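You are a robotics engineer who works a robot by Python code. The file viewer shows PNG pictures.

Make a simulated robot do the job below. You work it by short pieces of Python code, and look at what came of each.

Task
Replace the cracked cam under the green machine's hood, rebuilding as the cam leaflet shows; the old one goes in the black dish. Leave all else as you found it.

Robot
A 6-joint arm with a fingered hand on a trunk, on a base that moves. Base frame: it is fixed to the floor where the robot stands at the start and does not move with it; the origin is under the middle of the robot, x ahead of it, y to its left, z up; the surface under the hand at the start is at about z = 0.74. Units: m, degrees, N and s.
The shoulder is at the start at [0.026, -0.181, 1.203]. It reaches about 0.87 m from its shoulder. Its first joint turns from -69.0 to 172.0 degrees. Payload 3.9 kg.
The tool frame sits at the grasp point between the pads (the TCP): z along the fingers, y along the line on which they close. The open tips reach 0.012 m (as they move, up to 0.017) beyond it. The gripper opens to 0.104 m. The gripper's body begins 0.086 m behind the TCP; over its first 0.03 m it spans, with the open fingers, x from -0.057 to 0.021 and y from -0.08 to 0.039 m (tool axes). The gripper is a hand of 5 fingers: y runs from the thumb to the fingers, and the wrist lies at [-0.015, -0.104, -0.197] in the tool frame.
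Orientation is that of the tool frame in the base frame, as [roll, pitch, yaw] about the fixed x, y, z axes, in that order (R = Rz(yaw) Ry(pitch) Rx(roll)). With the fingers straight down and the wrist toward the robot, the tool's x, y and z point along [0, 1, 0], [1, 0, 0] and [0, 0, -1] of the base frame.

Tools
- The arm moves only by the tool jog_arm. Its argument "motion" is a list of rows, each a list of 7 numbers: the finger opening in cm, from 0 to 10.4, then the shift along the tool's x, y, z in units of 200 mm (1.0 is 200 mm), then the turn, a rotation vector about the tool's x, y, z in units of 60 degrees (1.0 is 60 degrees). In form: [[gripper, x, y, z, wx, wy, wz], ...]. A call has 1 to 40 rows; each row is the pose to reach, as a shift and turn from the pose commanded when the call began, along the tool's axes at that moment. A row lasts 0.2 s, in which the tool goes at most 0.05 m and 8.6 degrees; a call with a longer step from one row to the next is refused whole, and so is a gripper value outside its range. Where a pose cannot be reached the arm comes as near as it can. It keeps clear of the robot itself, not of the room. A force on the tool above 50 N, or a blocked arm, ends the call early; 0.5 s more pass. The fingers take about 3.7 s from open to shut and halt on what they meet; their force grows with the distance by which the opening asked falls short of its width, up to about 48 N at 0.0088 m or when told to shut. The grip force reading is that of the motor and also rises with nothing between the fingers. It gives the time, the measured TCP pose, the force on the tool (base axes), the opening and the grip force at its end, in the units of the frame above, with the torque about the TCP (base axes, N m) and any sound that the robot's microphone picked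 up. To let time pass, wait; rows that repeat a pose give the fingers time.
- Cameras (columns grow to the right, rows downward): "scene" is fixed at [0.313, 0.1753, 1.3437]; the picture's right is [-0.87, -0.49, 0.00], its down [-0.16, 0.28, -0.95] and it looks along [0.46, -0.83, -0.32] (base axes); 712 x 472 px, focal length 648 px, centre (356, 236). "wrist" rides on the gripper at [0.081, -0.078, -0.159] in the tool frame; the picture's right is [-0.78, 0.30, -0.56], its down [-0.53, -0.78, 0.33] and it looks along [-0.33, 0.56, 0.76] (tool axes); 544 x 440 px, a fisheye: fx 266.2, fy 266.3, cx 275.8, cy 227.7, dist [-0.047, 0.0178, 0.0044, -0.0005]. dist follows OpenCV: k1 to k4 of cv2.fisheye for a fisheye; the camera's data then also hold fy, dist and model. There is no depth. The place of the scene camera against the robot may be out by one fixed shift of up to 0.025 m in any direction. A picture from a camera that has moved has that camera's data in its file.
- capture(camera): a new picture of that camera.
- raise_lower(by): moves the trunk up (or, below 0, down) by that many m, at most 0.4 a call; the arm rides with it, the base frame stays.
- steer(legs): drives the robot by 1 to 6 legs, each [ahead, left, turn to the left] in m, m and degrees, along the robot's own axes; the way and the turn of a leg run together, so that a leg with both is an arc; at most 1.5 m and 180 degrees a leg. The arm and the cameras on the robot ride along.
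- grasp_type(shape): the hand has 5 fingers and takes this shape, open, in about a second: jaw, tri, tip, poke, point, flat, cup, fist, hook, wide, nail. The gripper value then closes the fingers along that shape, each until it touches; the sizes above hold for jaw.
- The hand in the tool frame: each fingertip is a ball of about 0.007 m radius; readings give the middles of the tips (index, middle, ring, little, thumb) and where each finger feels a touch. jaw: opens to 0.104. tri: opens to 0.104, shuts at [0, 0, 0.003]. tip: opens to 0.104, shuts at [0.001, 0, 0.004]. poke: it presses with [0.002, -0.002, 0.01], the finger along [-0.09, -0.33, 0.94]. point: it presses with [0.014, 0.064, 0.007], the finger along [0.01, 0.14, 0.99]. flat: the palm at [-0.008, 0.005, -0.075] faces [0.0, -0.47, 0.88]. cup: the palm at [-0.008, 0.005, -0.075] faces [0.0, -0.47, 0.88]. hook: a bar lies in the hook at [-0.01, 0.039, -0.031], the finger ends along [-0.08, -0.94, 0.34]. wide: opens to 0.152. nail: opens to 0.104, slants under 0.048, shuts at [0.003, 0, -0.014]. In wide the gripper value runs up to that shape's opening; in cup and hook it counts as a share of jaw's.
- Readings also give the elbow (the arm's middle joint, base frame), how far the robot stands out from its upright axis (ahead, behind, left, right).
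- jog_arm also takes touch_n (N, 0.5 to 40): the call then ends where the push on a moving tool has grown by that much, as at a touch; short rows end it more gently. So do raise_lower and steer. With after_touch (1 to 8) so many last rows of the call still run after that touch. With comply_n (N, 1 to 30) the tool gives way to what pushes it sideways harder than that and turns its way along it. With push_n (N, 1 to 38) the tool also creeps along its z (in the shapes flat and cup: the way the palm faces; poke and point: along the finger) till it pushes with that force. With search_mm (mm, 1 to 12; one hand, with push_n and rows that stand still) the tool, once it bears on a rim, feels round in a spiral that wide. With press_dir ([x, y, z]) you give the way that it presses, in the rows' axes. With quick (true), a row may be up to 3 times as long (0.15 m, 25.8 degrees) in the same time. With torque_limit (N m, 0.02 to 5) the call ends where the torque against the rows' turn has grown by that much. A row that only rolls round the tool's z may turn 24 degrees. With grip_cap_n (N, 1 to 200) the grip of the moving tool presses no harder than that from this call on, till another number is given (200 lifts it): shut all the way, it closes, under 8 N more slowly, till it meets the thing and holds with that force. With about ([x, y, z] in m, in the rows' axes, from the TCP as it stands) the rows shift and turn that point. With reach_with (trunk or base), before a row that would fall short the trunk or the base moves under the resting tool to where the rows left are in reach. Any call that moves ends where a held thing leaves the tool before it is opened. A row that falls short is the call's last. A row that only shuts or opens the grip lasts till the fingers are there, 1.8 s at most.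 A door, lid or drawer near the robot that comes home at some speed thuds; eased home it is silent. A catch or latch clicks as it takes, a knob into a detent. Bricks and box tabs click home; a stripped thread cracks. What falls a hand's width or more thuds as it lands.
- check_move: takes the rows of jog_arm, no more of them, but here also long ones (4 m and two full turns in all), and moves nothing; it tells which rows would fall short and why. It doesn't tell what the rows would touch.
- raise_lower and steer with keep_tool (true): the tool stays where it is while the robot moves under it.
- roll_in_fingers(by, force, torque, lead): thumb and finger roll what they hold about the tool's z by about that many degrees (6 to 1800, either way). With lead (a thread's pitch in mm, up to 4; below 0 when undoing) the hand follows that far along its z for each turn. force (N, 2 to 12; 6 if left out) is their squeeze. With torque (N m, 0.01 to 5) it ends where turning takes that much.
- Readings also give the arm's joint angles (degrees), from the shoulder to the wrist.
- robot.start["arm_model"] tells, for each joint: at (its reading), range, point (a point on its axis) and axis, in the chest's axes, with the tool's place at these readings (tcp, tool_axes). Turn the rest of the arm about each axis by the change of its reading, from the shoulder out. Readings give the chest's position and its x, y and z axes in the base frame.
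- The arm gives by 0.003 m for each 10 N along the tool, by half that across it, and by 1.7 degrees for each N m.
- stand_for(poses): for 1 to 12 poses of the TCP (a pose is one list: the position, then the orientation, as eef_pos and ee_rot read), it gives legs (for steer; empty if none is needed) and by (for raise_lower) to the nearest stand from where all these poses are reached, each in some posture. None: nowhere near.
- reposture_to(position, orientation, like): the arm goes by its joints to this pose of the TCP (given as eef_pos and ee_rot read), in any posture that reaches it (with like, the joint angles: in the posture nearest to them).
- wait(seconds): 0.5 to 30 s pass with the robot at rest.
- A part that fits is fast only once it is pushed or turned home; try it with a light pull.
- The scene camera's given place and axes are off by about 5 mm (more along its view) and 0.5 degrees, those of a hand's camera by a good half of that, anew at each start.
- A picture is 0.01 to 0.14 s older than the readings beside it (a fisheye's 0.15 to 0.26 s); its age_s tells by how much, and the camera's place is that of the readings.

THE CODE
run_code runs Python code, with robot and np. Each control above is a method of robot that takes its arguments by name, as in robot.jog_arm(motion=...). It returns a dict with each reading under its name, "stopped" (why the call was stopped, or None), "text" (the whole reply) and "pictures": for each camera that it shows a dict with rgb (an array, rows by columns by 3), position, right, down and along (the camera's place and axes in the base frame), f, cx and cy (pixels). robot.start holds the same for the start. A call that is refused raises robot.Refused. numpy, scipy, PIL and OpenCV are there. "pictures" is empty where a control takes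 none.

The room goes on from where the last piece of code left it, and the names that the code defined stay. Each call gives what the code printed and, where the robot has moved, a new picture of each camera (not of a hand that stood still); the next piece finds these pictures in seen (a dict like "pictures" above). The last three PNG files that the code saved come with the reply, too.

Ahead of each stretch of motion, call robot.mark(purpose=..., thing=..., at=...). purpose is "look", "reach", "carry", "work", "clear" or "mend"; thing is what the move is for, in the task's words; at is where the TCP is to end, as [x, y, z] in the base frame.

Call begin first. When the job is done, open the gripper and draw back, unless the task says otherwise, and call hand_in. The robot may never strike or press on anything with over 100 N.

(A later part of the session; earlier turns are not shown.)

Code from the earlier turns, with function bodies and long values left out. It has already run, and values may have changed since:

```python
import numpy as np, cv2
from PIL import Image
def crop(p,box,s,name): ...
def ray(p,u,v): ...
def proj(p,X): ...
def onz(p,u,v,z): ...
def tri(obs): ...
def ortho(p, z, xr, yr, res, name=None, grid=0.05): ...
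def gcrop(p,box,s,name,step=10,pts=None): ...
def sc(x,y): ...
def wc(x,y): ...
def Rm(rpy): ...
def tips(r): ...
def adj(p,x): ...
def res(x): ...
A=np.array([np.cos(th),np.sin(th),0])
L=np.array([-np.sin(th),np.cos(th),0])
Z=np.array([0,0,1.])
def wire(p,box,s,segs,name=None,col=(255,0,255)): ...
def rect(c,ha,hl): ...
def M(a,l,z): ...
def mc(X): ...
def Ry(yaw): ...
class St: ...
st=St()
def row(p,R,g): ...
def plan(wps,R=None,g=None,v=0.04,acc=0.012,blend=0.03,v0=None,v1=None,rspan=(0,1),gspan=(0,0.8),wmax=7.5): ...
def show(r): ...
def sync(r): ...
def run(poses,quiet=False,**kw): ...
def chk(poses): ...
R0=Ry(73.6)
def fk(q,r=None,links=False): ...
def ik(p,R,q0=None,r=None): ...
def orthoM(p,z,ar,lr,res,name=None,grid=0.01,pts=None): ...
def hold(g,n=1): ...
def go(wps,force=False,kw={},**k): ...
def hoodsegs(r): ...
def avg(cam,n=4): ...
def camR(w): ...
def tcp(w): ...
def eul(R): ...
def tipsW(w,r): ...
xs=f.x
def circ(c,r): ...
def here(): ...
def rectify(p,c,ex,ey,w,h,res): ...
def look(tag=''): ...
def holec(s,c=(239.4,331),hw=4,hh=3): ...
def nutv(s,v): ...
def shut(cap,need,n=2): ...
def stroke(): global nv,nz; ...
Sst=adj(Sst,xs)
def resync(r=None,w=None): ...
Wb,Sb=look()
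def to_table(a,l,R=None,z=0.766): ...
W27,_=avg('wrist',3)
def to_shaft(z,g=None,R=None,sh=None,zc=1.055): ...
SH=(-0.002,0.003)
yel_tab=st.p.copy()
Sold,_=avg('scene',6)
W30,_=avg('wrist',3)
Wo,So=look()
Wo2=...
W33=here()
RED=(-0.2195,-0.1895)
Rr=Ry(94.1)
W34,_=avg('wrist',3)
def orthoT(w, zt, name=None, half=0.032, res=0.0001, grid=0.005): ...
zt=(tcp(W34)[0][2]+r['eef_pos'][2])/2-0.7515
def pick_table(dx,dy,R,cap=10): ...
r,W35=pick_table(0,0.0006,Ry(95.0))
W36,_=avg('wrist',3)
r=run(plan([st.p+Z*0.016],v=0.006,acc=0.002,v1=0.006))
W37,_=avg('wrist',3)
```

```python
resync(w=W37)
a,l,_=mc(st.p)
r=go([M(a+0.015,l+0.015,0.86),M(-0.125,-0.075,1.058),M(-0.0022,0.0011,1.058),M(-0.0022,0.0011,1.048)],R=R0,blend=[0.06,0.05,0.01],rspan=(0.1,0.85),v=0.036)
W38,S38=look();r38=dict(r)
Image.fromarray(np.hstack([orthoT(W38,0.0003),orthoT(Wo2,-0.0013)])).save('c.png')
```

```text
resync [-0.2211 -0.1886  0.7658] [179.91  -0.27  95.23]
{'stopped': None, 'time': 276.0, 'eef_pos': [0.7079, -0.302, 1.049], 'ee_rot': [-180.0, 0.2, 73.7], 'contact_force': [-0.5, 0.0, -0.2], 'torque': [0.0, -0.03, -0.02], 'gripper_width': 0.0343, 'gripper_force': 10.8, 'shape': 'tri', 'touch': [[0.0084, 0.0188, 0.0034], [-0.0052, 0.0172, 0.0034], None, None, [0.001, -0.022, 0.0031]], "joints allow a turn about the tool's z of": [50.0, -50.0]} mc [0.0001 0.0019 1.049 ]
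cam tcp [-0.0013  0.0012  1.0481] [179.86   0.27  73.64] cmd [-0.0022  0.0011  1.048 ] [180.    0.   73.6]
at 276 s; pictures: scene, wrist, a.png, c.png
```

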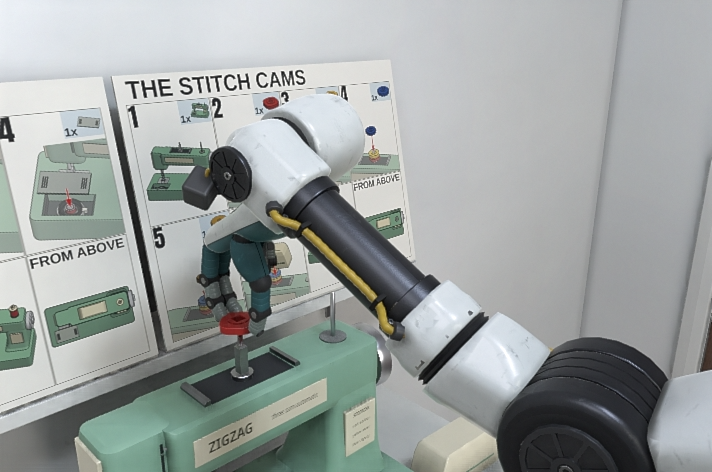

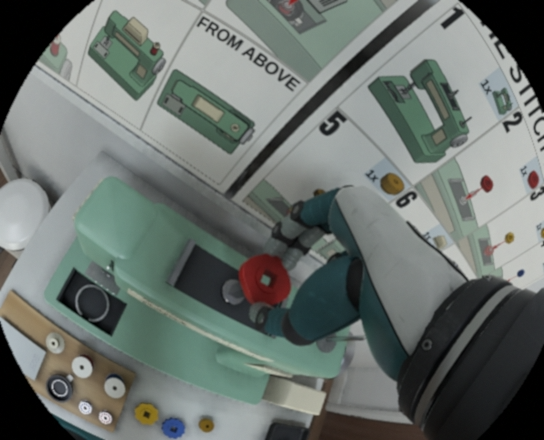

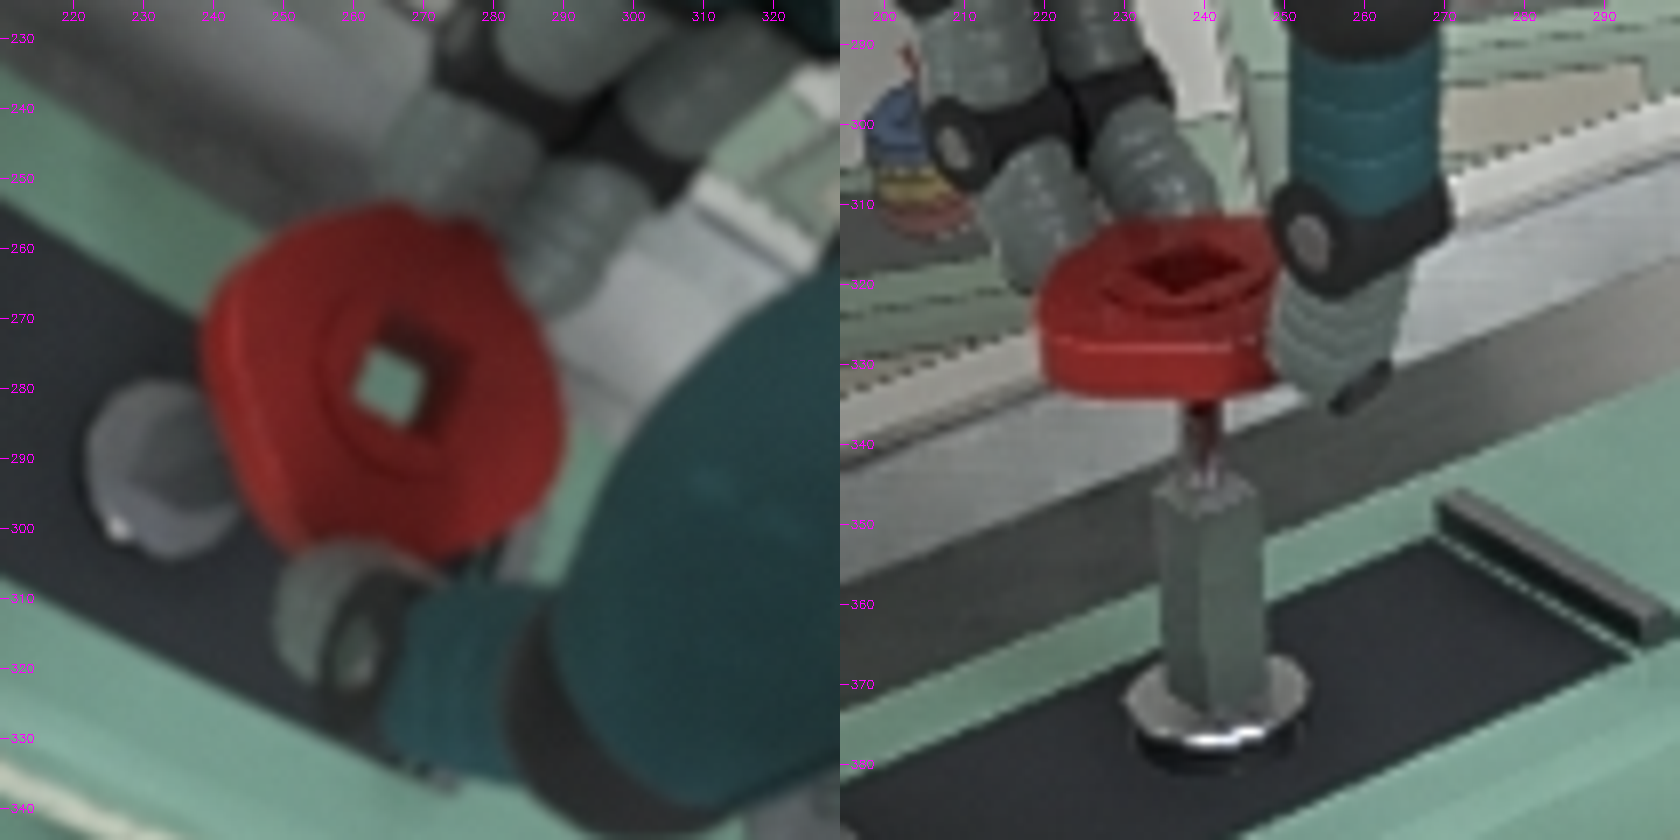

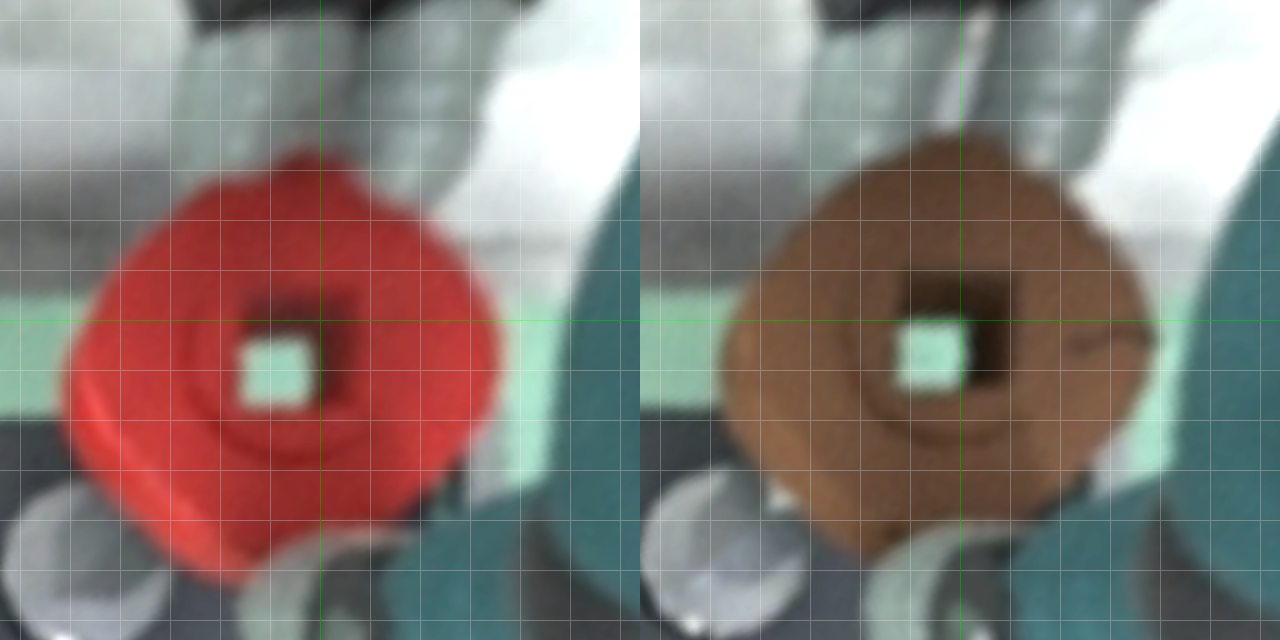

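```python
resync(r38,W38);st.R=R0
r=run(plan([M(-0.002,0.0015,1.043),M(-0.002,0.0015,1.031)],v=0.003,acc=0.003),touch_n=2.5)
W39,S39=look()
Image.fromarray(orthoT(W39,0.0003,half=0.02,res=0.00005)).save('c.png')
```

```text
resync [-0.0006  0.0015  1.0485] [179.93   0.24  73.67]
{'stopped': None, 'time': 277.6, 'eef_pos': [0.7059, -0.3021, 1.0326], 'ee_rot': [-180.0, 0.2, 73.7], 'contact_force': [0.5, 0.7, -0.4], 'torque': [-0.02, -0.01, -0.01], 'gripper_width': 0.0343, 'gripper_force': 10.3, 'shape': 'tri', 'touch': [[0.0083, 0.019, 0.0037], [-0.0058, 0.017, 0.0034], None, None, [0.0005, -0.0222, 0.0031]], "joints allow a turn about the tool's z of": [50.0, -50.0]} mc [-0.0018  0.0012  1.0326]
cam tcp [-0.0023  0.0005  1.032 ] [179.88   0.29  73.63] cmd [-0.002   0.0015  1.031 ] [180.    0.   73.6]
at 278 s; pictures: scene, wrist, a.png, c.png
```

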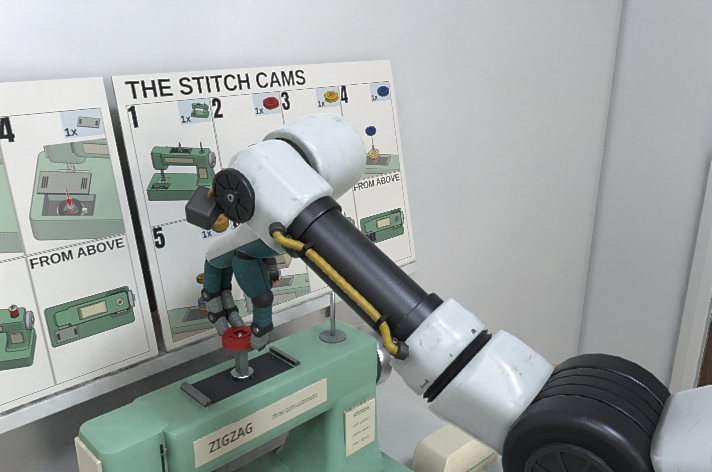

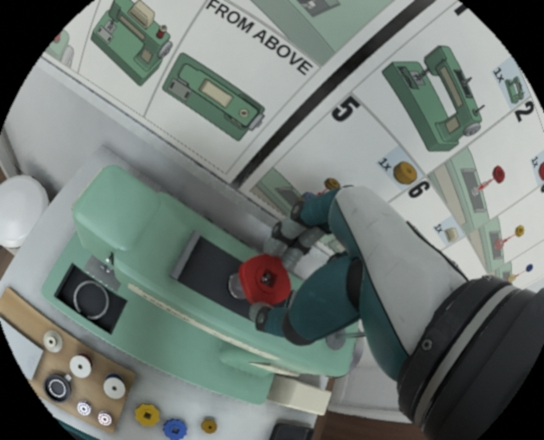

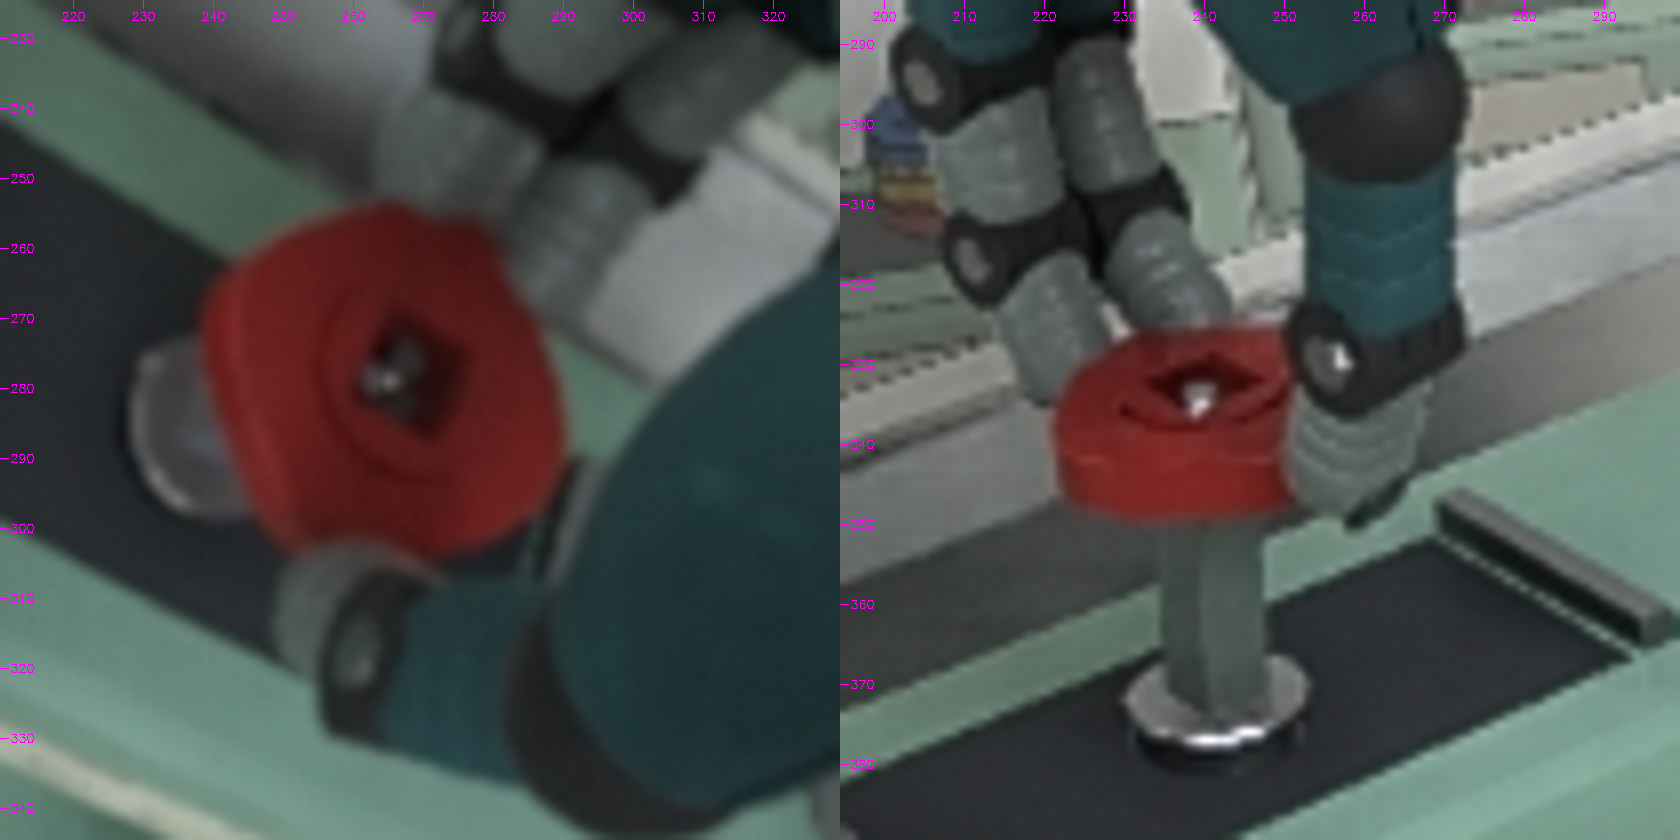

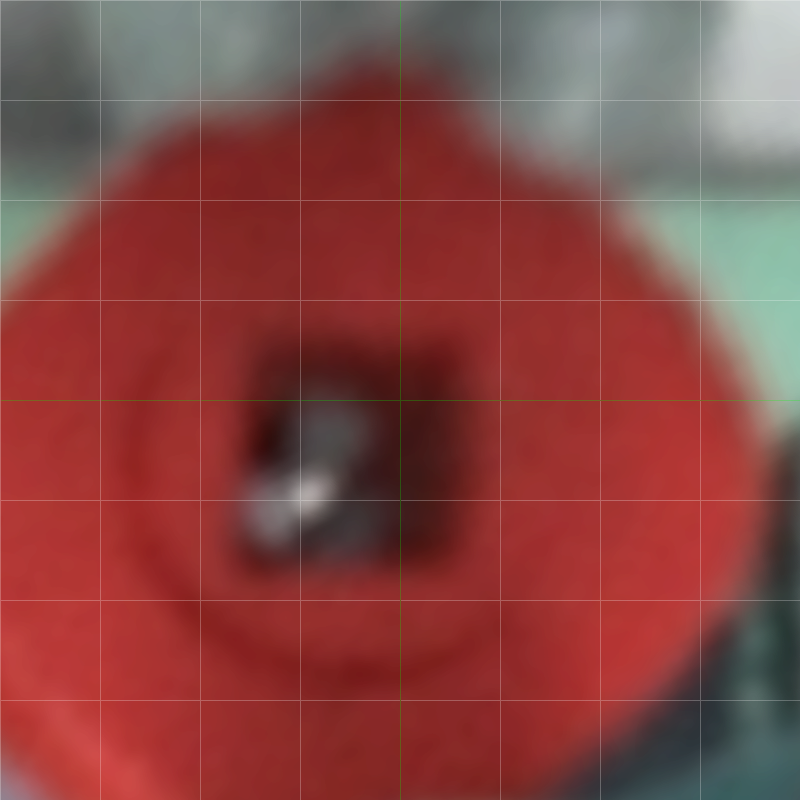

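```python
c=st.p+A*0.0007+L*0.0007-Z*0.001;c2=c.copy();c2[2]=0.990
ps=[(c,Ry(74.3),0)]+[(c+(c2-c)*t,Ry(74.3),0) for t in np.r_[0.04,0.08,0.12,0.17,0.24,0.33,0.43,0.53,0.63,0.72,0.79,0.85,0.9,0.95,1]]
r=run(ps,touch_n=4)
W40,S40=look()
```

```text
{'stopped': "stopped in row 7: the force on the tool changed by as much as was asked; the commanded pose now lies on the row's line, as far along as the tool got", 'time': 279.5, 'eef_pos': [0.7061, -0.3023, 1.0254], 'ee_rot': [179.8, 0.3, 74.2], 'contact_force': [0.8, -1.3, 0.5], 'torque': [-0.03, 0.02, -0.02], 'gripper_width': 0.0325, 'gripper_force': 10.0, 'shape': 'tri', 'touch': [[0.0083, 0.0198, 0.004], [-0.0052, 0.0162, 0.0046], None, None, [0.0, -0.0219, 0.0029]], "joints allow a turn about the tool's z of": [50.0, -50.0], 'stopped in row 7': "the force on the tool changed by as much as was asked; the commanded pose now lies on the row's line, as far along as the tool got"} mc [-0.0016  0.0011  1.0254]
cam tcp [-0.0011  0.0007  1.0263] [179.68   0.13  74.13] cmd [-0.0016  0.0011  1.0254] [179.8   0.3  74.2]
at 279 s; pictures: scene, wrist, a.png
```

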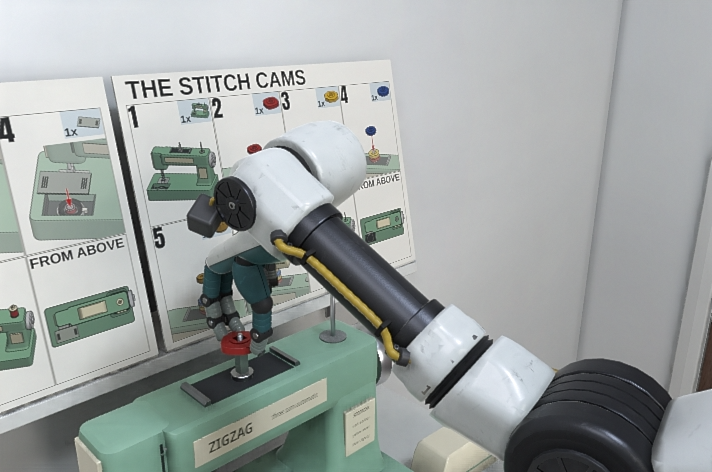

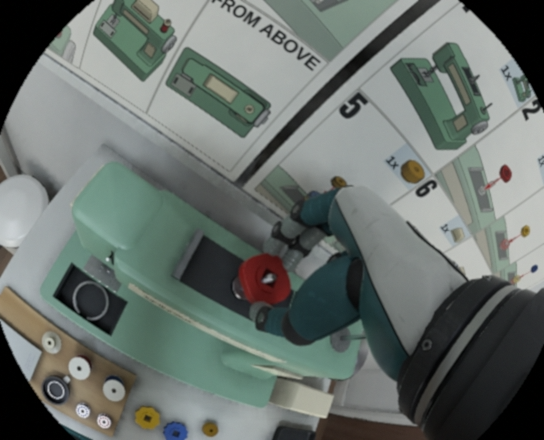

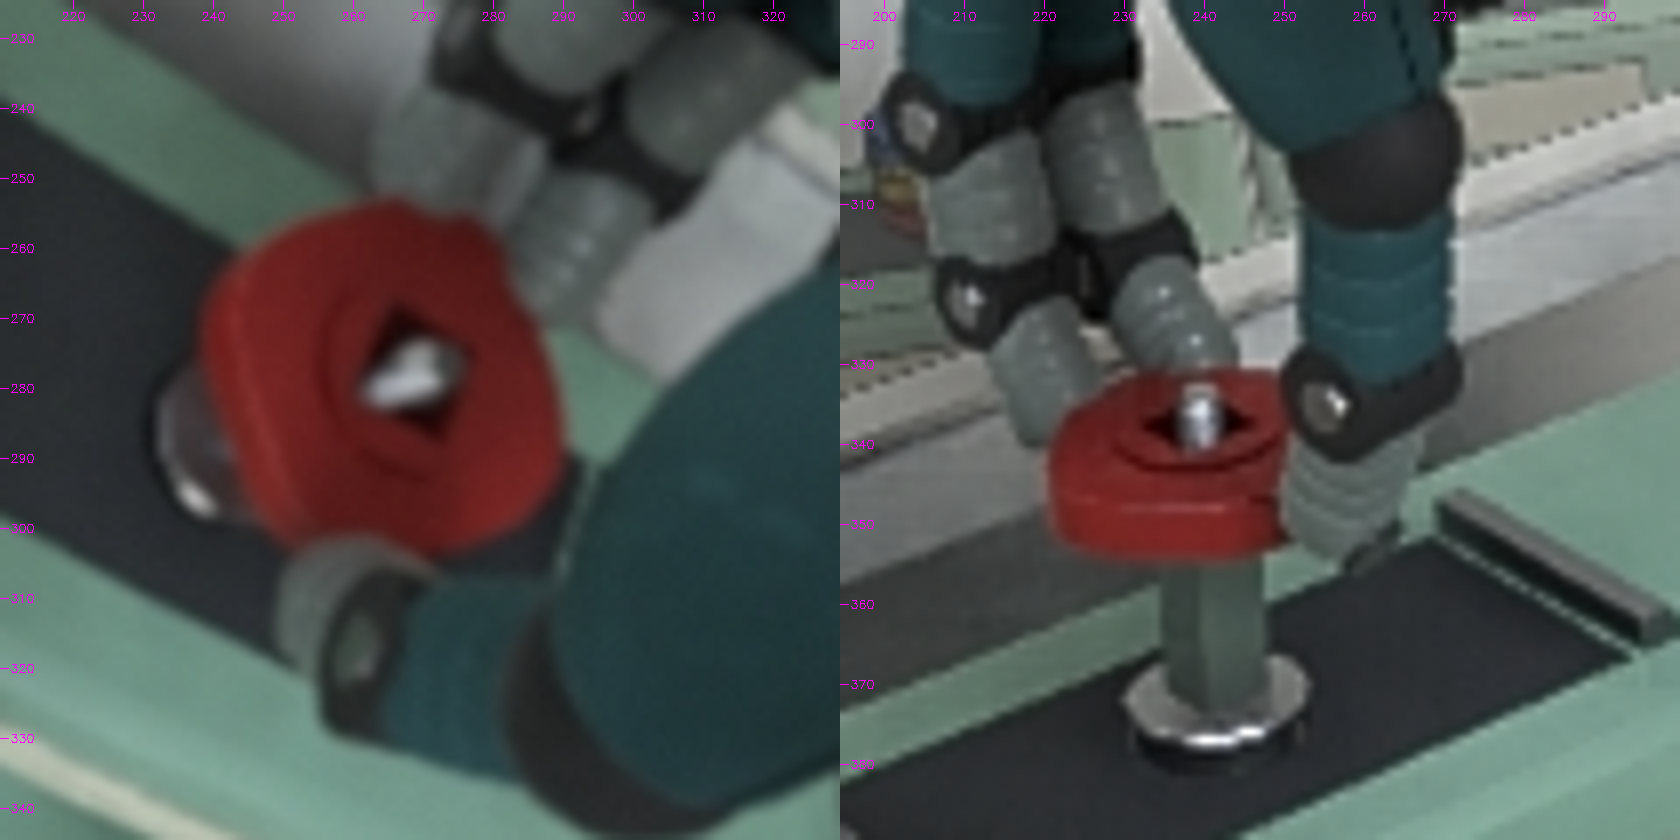

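```python
r40=dict(r);W40,_=avg('wrist',6);S40,_=avg('scene',6);S40=adj(S40,xs)
Image.fromarray(np.hstack([orthoT(W40,0.0003,half=0.016,res=0.00005),orthoT(Wb,-0.0035,half=0.016,res=0.00005)])).save('a.png')
gcrop(S40,(225,325,255,355),24,'b.png',step=2);gcrop(Sst,(225,325,255,355),24,'c.png',step=2)
Image.fromarray(np.hstack([np.array(Image.open('b.png')),np.array(Image.open('c.png'))])).save('b.png')
Image.fromarray(np.hstack([orthoT(W40,0.0023),orthoT(Wo,0.0007)])).save('c.png')
```

```text
at 279 s; pictures: a.png, b.png, c.png
```

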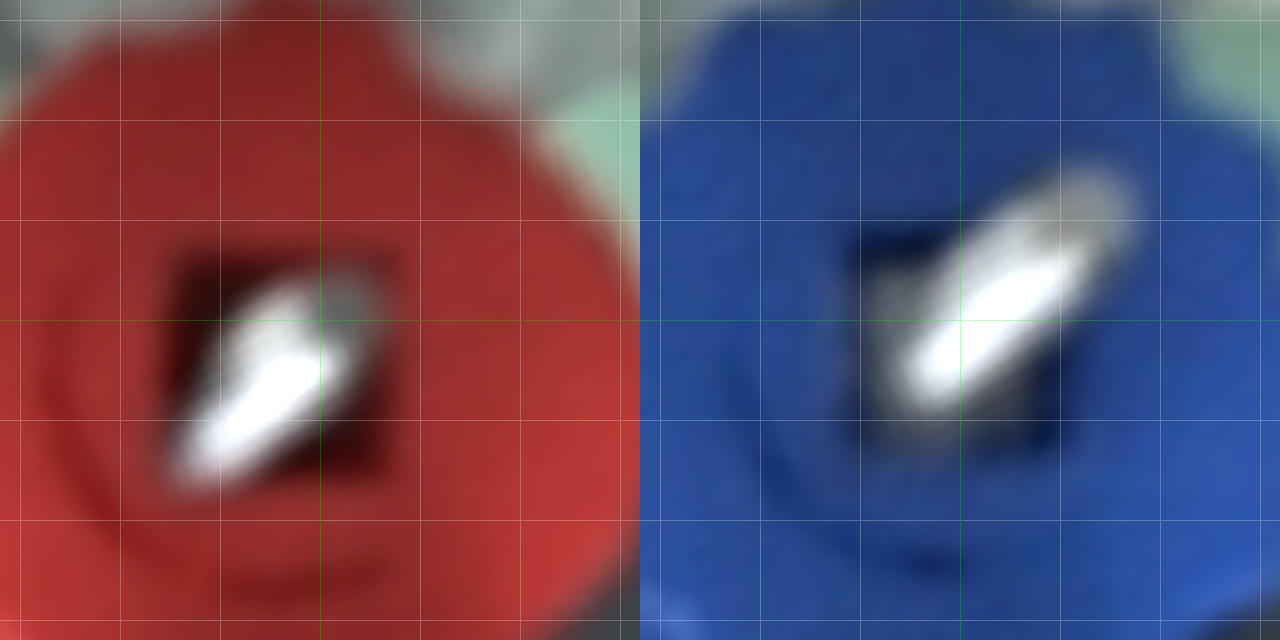

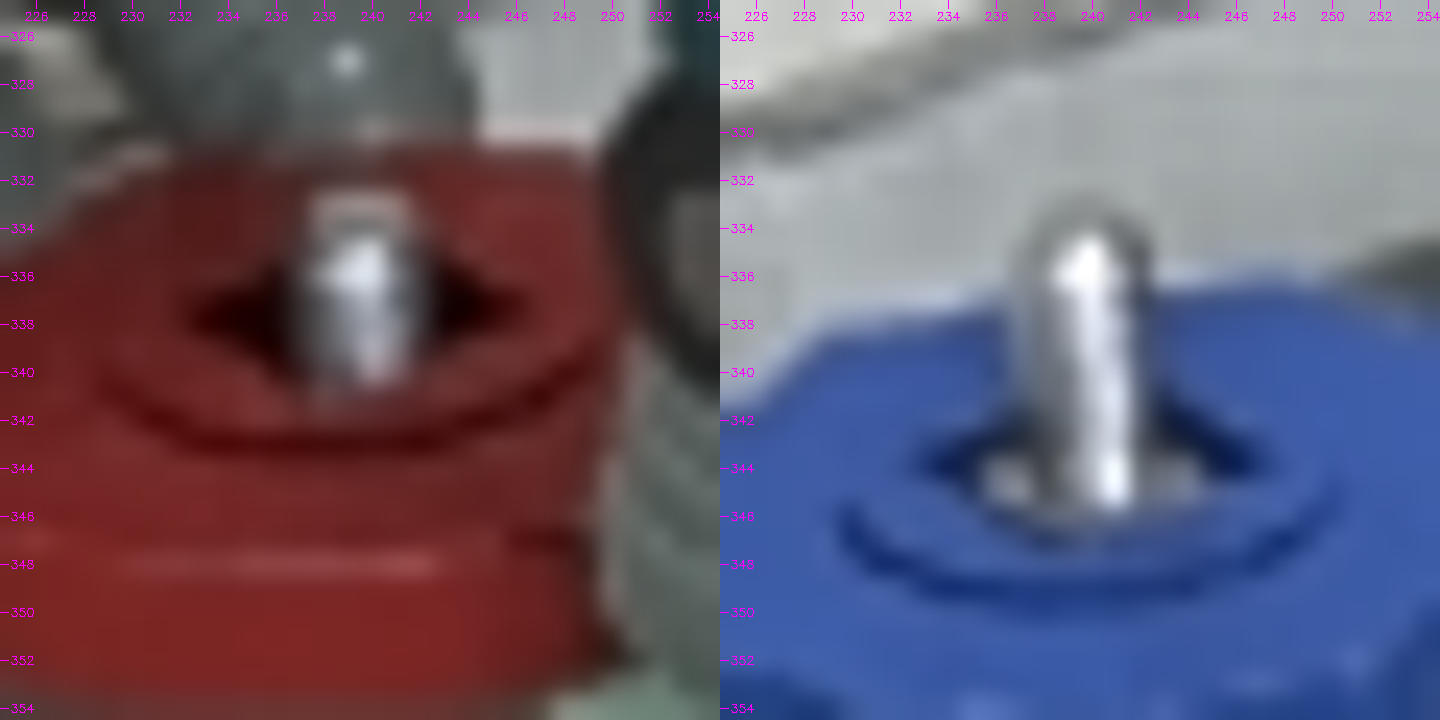

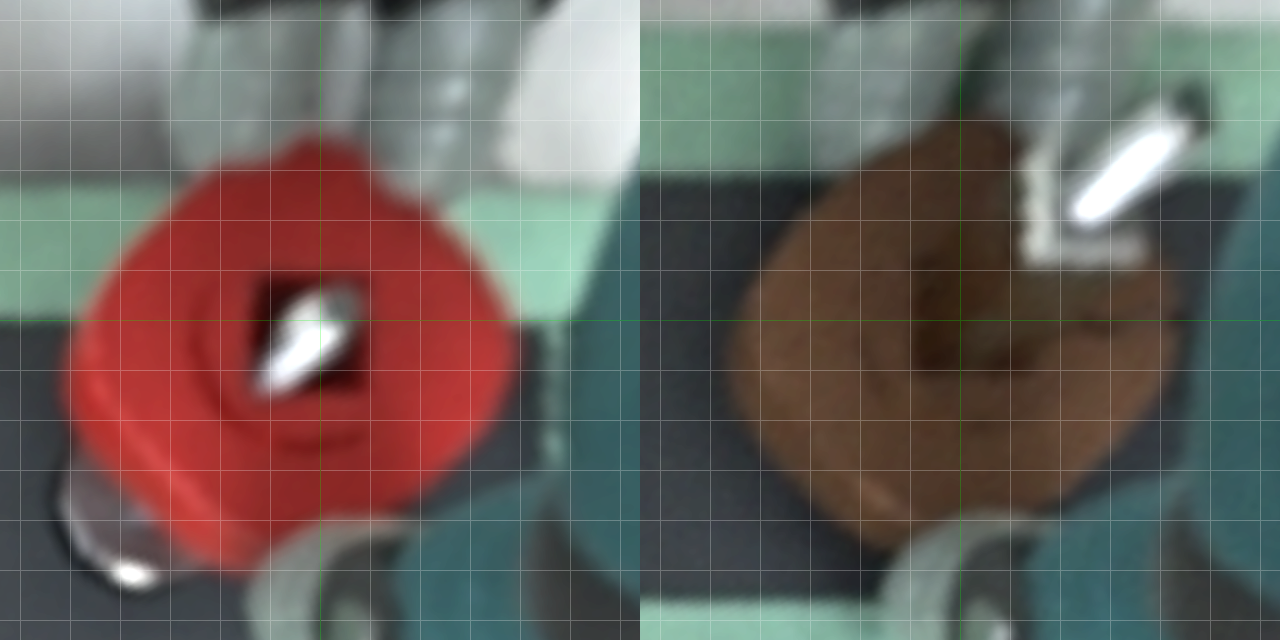

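```python
st.R=Ry(74.2)
c=st.p-A*0.0001-L*0.0004;c2=c.copy();c2[2]=0.990
ps=[(c+(c2-c)*t,st.R,0) for t in np.r_[0.02,0.05,0.08,0.12,0.17,0.24,0.33,0.43,0.53,0.63,0.72,0.79,0.85,0.9,0.95,1]]
r=run(ps,touch_n=6)
W41,S41=look()
```

```text
{'stopped': "stopped in row 16: the force on the tool changed by as much as was asked; the commanded pose now lies on the row's line, as far along as the tool got", 'time': 283.5, 'eef_pos': [0.7062, -0.3047, 0.9967], 'ee_rot': [179.5, 0.3, 73.9], 'contact_force': [-1.0, -1.3, 1.7], 'torque': [0.0, -0.01, 0.0], 'gripper_width': 0.0319, 'gripper_force': 10.0, 'shape': 'tri', 'touch': [[0.008, 0.0191, 0.0044], [-0.0069, 0.0158, 0.0039], None, None, [0.0009, -0.0219, 0.0028]], "joints allow a turn about the tool's z of": [50.0, -50.0], 'stopped in row 16': "the force on the tool changed by as much as was asked; the commanded pose now lies on the row's line, as far along as the tool got"} mc [-0.0008 -0.0012  0.9967]
cam tcp [-0.0008 -0.0003  0.9952] [179.56   0.13  73.95] cmd [-0.0008 -0.0012  0.9967] [179.5   0.3  73.9]
at 284 s; pictures: scene, wrist, a.png
```

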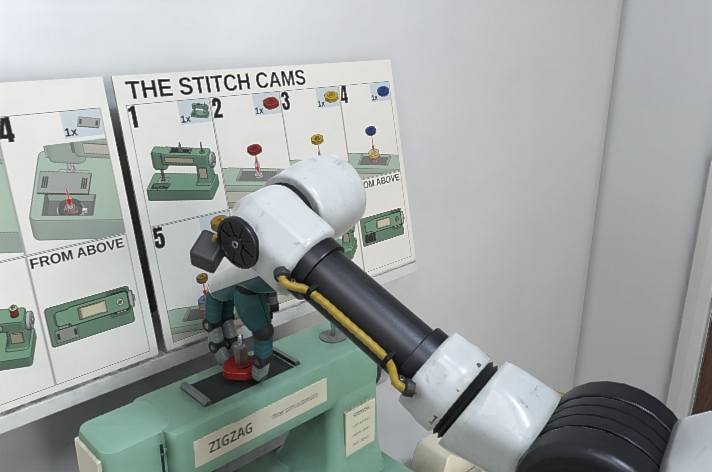

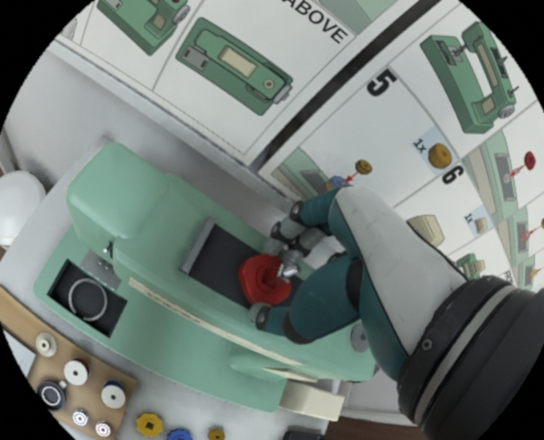

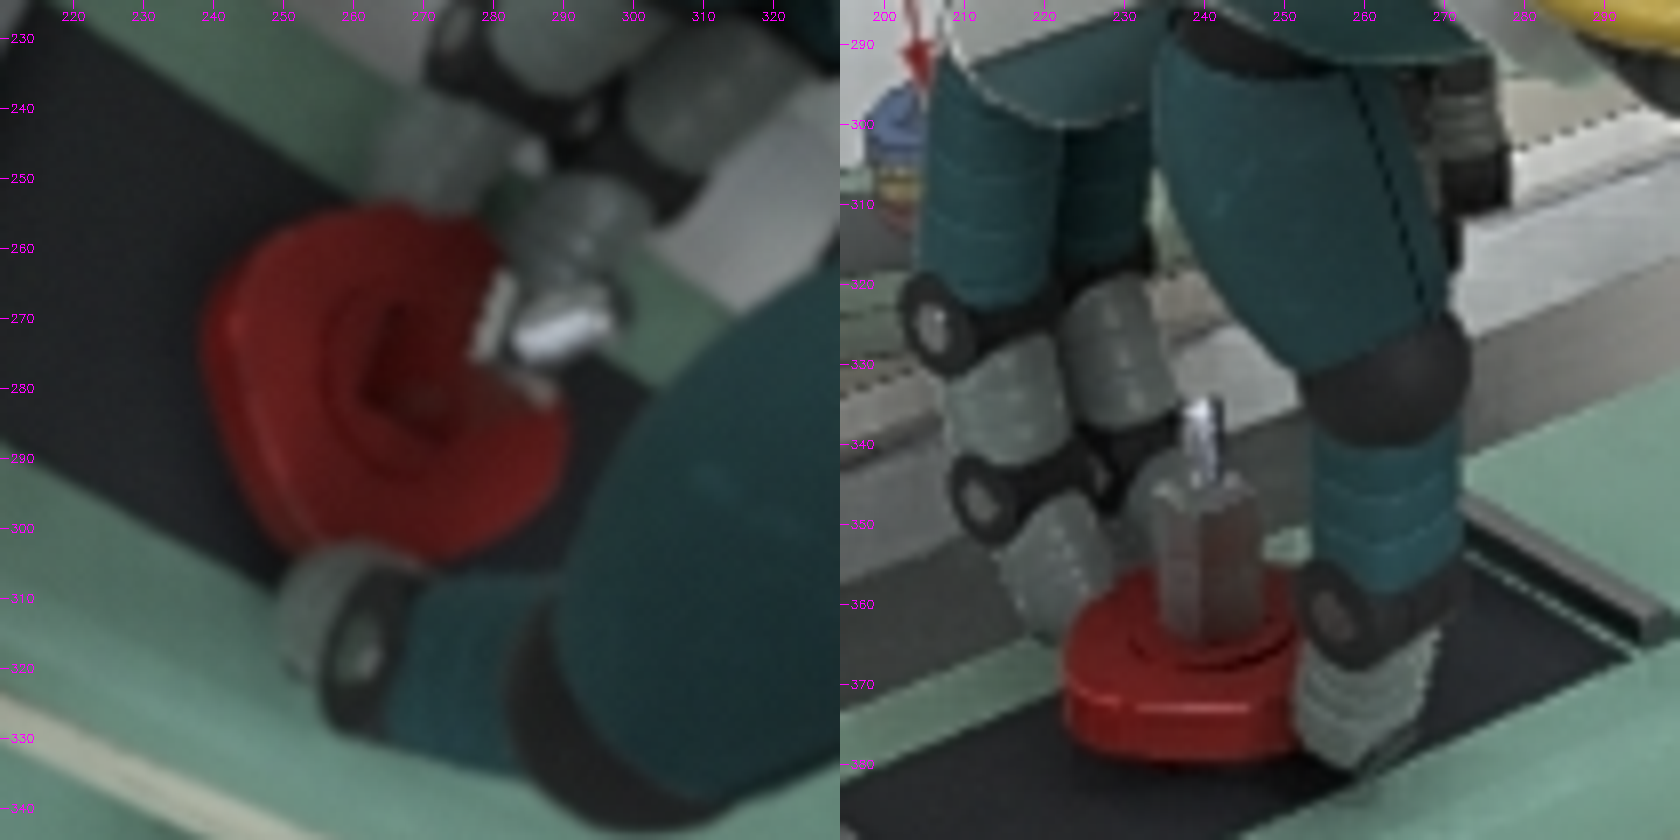

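```python
robot.mark(purpose='clear',thing='new red cam',at=list(M(-0.002,0.001,1.05)))
r=run(hold(5.4,1),quiet=True);print(r['gripper_width'],r.get('heard'));resync()
def from_shaft(a,l,z=0.769,R=None,g=None):
    up=st.p.copy();up[2]=1.058
    return go([up,M(-0.12,l*0.55,1.056),M(a,l,0.92),M(a,l,z)],R=R0 if R is None else R,g=g,blend=[0.015,0.05,0.08],rspan=(0.1,0.85),v0=0.008)
robot.mark(purpose='reach',thing='yellow cam',at=list(yel_tab))
r=from_shaft(*mc(yel_tab)[:2])
def overtab(zh=0.7515):
    w,_=avg('wrist',3);zt=(tcp(w)[0][2]+st.r['eef_pos'][2])/2-zh;print(zt,mc(tcp(w)[0]),eul(tcp(w)[1]))
    Image.fromarray(np.hstack([orthoT(w,zt),orthoT(W30,0.0003)])).save('a.png');return w
W42=overtab()
Sred,_=avg('scene',3)
Image.fromarray(np.hstack([np.array(Image.fromarray(s['rgb']).crop((210,325,275,390)).resize((650,650),Image.BICUBIC)) for s in(Sred,Sold)])).save('b.png')
```

```text
0.054 None
resync [-0.0005  0.0012  0.9941] [179.76   0.09  74.03]
{'stopped': None, 'time': 288.3, 'eef_pos': [0.5025, -0.2625, 0.7692], 'ee_rot': [-180.0, 0.1, 74.0], 'contact_force': [-0.2, 0.4, 0.3], 'torque': [0.05, 0.01, 0.0], 'gripper_width': 0.054, 'gripper_force': 0.1, 'shape': 'tri', "joints allow a turn about the tool's z of": [110.0, -120.0]} mc [-0.2081 -0.0182  0.7692]
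0.017867228922214262 [-0.2085 -0.0194  0.7695] [179.96  -0.02  74.01]
at 288 s; pictures: scene, wrist, a.png, b.png
```

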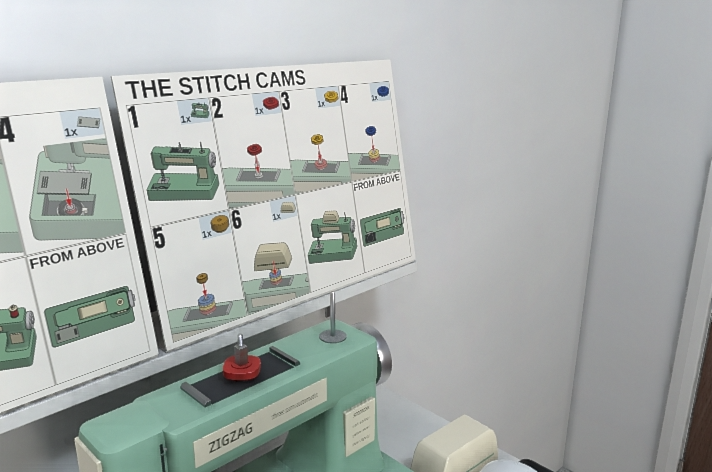

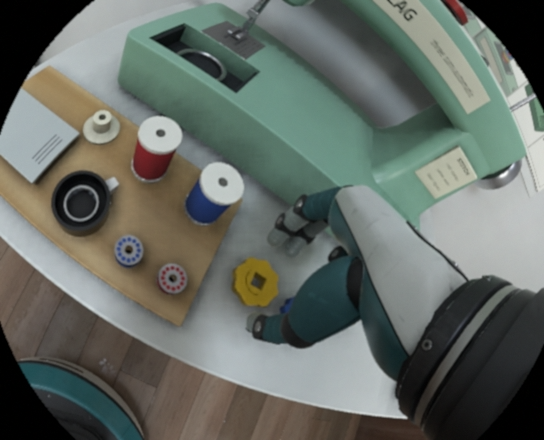

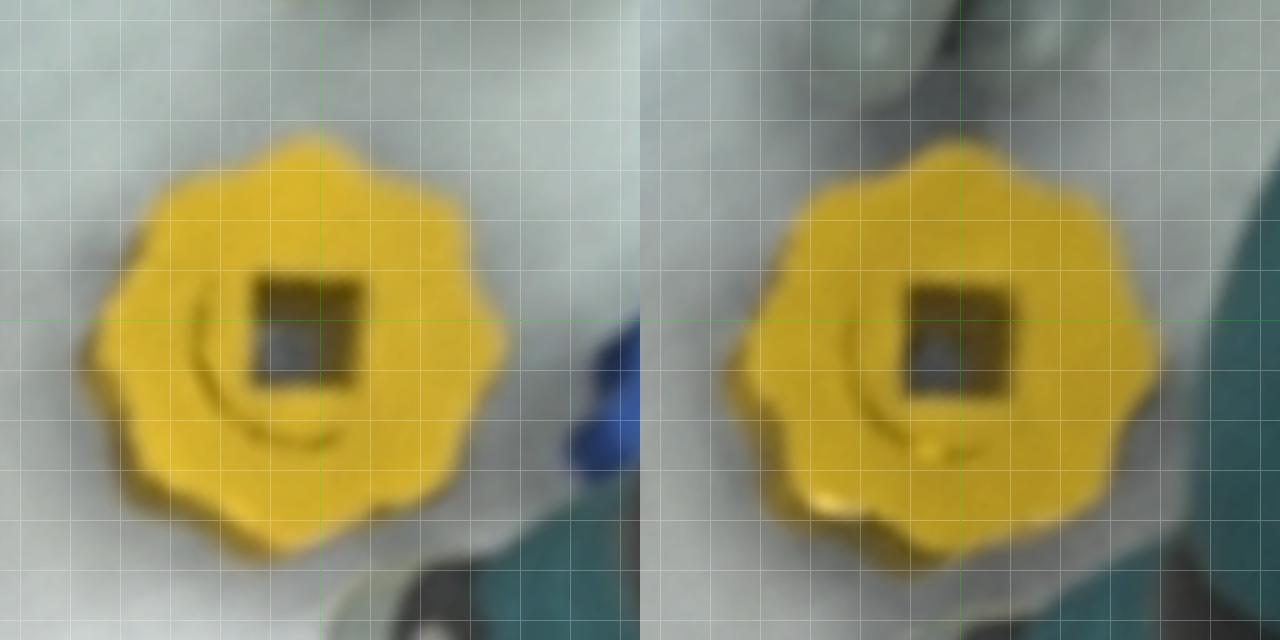

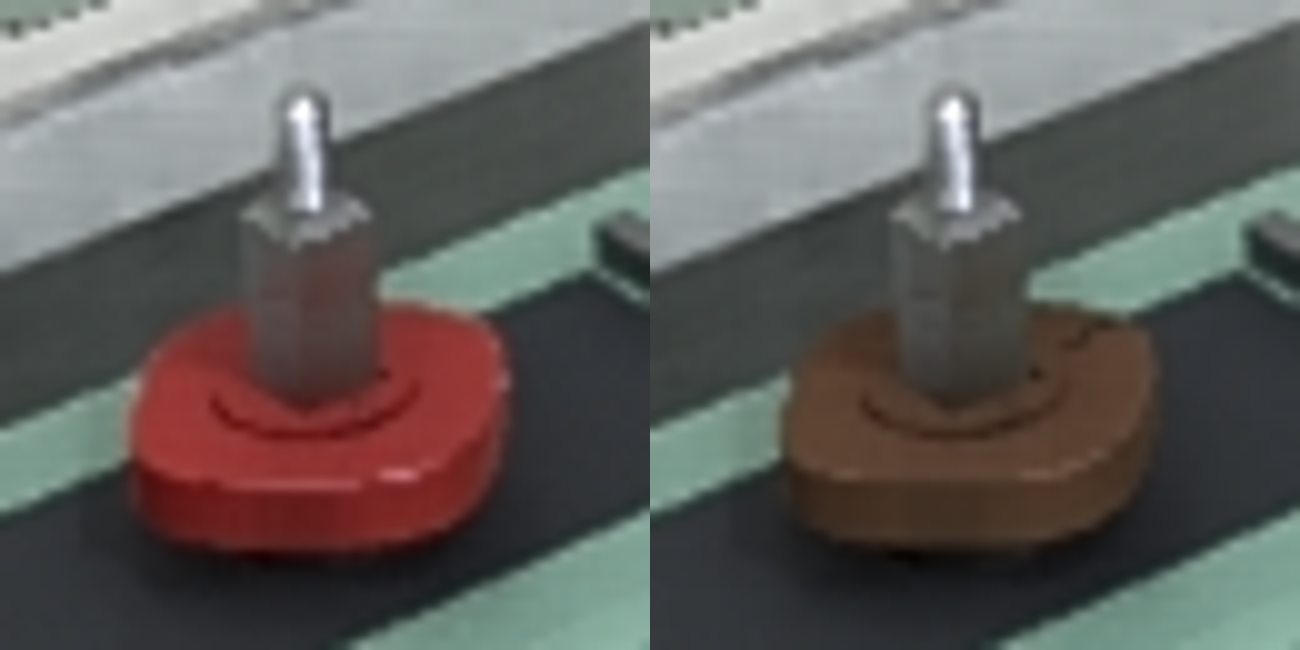

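```python
r,W43=pick_table(0.0013,0.0,Ry(71.8))
if sum(t is not None for t in r.get('touch',[]))==3 and r['gripper_force']>5:
    robot.mark(purpose='carry',thing='yellow cam',at=list(M(*SH,1.007)))
    r=run(plan([st.p+Z*0.016],v=0.006,acc=0.002,v1=0.006));print(r['fingertips'])
W44,_=avg('wrist',3)
Image.fromarray(np.hstack([orthoT(W43,0.0003),orthoT(W44,0.0003)])).save('a.png')
```

```text
stopped in row 10: the force on the tool changed by as much as was asked; the commanded pose now lies on the row's line, as far along as the tool got [-0.2071 -0.0184  0.7515] [0.5, 0.1, -0.4]
cam tcp [-0.2082 -0.0181  0.7518] [180.25  -0.11  71.96] cmd [-0.2071 -0.0184  0.7515] [180.    0.   71.8]
{'stopped': None, 'time': 293.1, 'eef_pos': [0.503, -0.2634, 0.7515], 'ee_rot': [-179.9, -0.1, 71.9], 'contact_force': [-0.4, 0.0, 3.2], 'mean force': [-0.08, 0.2, 2.95], 'torque': [0.05, -0.08, -0.03], 'gripper_width': 0.0335, 'gripper_force': 9.9, 'shape': 'tri', 'touch': [[0.0089, 0.0212, 0.007], [-0.006, 0.0181, 0.0039], None, None, [0.0021, -0.0219, 0.003]], "joints allow a turn about the tool's z of": [10.0, -130.0]} mc [-0.2074 -0.019   0.7515]
[[0.0095, 0.0231, 0.0043], [-0.0095, 0.0225, 0.0046], [-0.0244, -0.0076, -0.0643], [-0.0361, -0.0077, -0.0684], [0.0006, -0.0283, 0.0033]]
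{'stopped': None, 'time': 294.3, 'eef_pos': [0.5036, -0.2622, 0.7673], 'ee_rot': [-179.8, -0.1, 72.0], 'contact_force': [-0.6, 0.6, 0.0], 'torque': [-0.02, -0.02, -0.01], 'gripper_width': 0.0331, 'gripper_force': 6.6, 'shape': 'tri', 'touch': [[0.0062, 0.0183, 0.0042], [-0.0066, 0.018, 0.0049], None, None, [0.0013, -0.0219, 0.0036]], "joints allow a turn about the tool's z of": [110.0, -130.0]} mc [-0.2072 -0.0177  0.7673]
[[0.0089, 0.0243, 0.0041], [-0.0095, 0.0225, 0.0046], [-0.0251, -0.0033, -0.0657], [-0.0371, -0.0058, -0.07], [0.0006, -0.0283, 0.0033]]
at 294 s; pictures: scene, wrist, a.png
```

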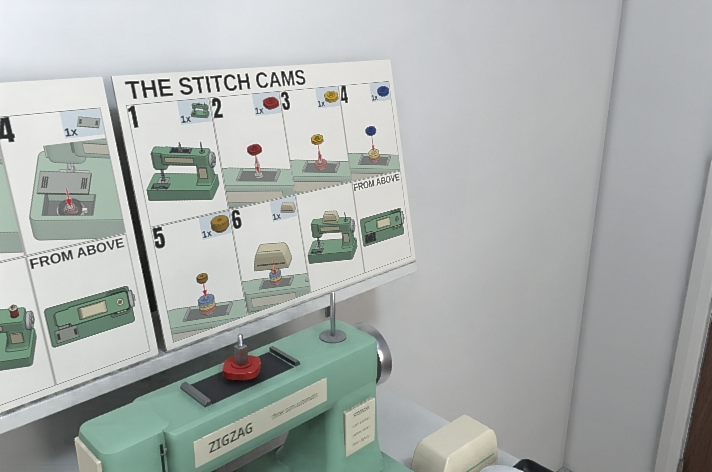

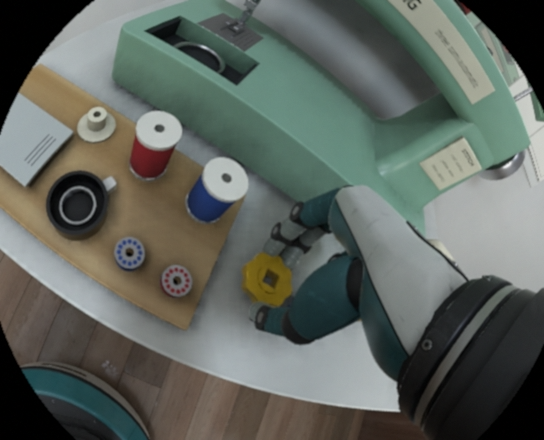

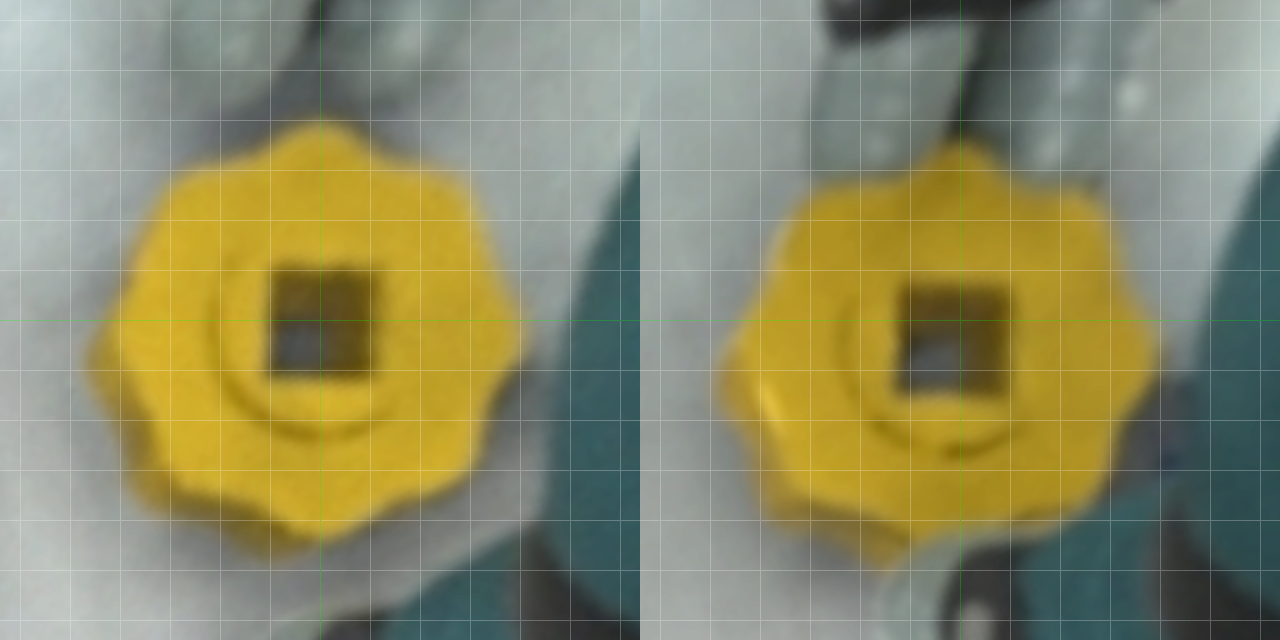

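```python
resync(w=W44)
a,l,_=mc(st.p)
r=go([M(a,l,0.92),M(-0.12,l*0.55,1.058),M(-0.003,0.002,1.058),M(-0.003,0.002,1.047)],R=Ry(74.4),blend=[0.08,0.05,0.01],rspan=(0.1,0.85),v=0.036)
W45,S45=look();r45=dict(r)
Image.fromarray(np.hstack([orthoT(W45,0.0003),orthoT(W38,0.0003)])).save('c.png')
```

```text
resync [-0.2075 -0.0175  0.7667] [180.18  -0.08  71.98]
{'stopped': None, 'time': 297.6, 'eef_pos': [0.7047, -0.3021, 1.0468], 'ee_rot': [179.9, 0.1, 74.5], 'contact_force': [-0.3, 0.5, 0.2], 'torque': [-0.05, 0.02, 0.02], 'gripper_width': 0.0346, 'gripper_force': 7.0, 'shape': 'tri', 'touch': [[0.0068, 0.019, 0.0027], [-0.0062, 0.0182, 0.0036], None, None, [0.0021, -0.0222, 0.0033]], "joints allow a turn about the tool's z of": [50.0, -50.0]} mc [-0.003   0.0009  1.0468]
cam tcp [-0.0021  0.0018  1.0455] [179.7    0.04  74.49] cmd [-0.003  0.002  1.047] [180.    0.   74.4]
at 298 s; pictures: scene, wrist, a.png, c.png
```

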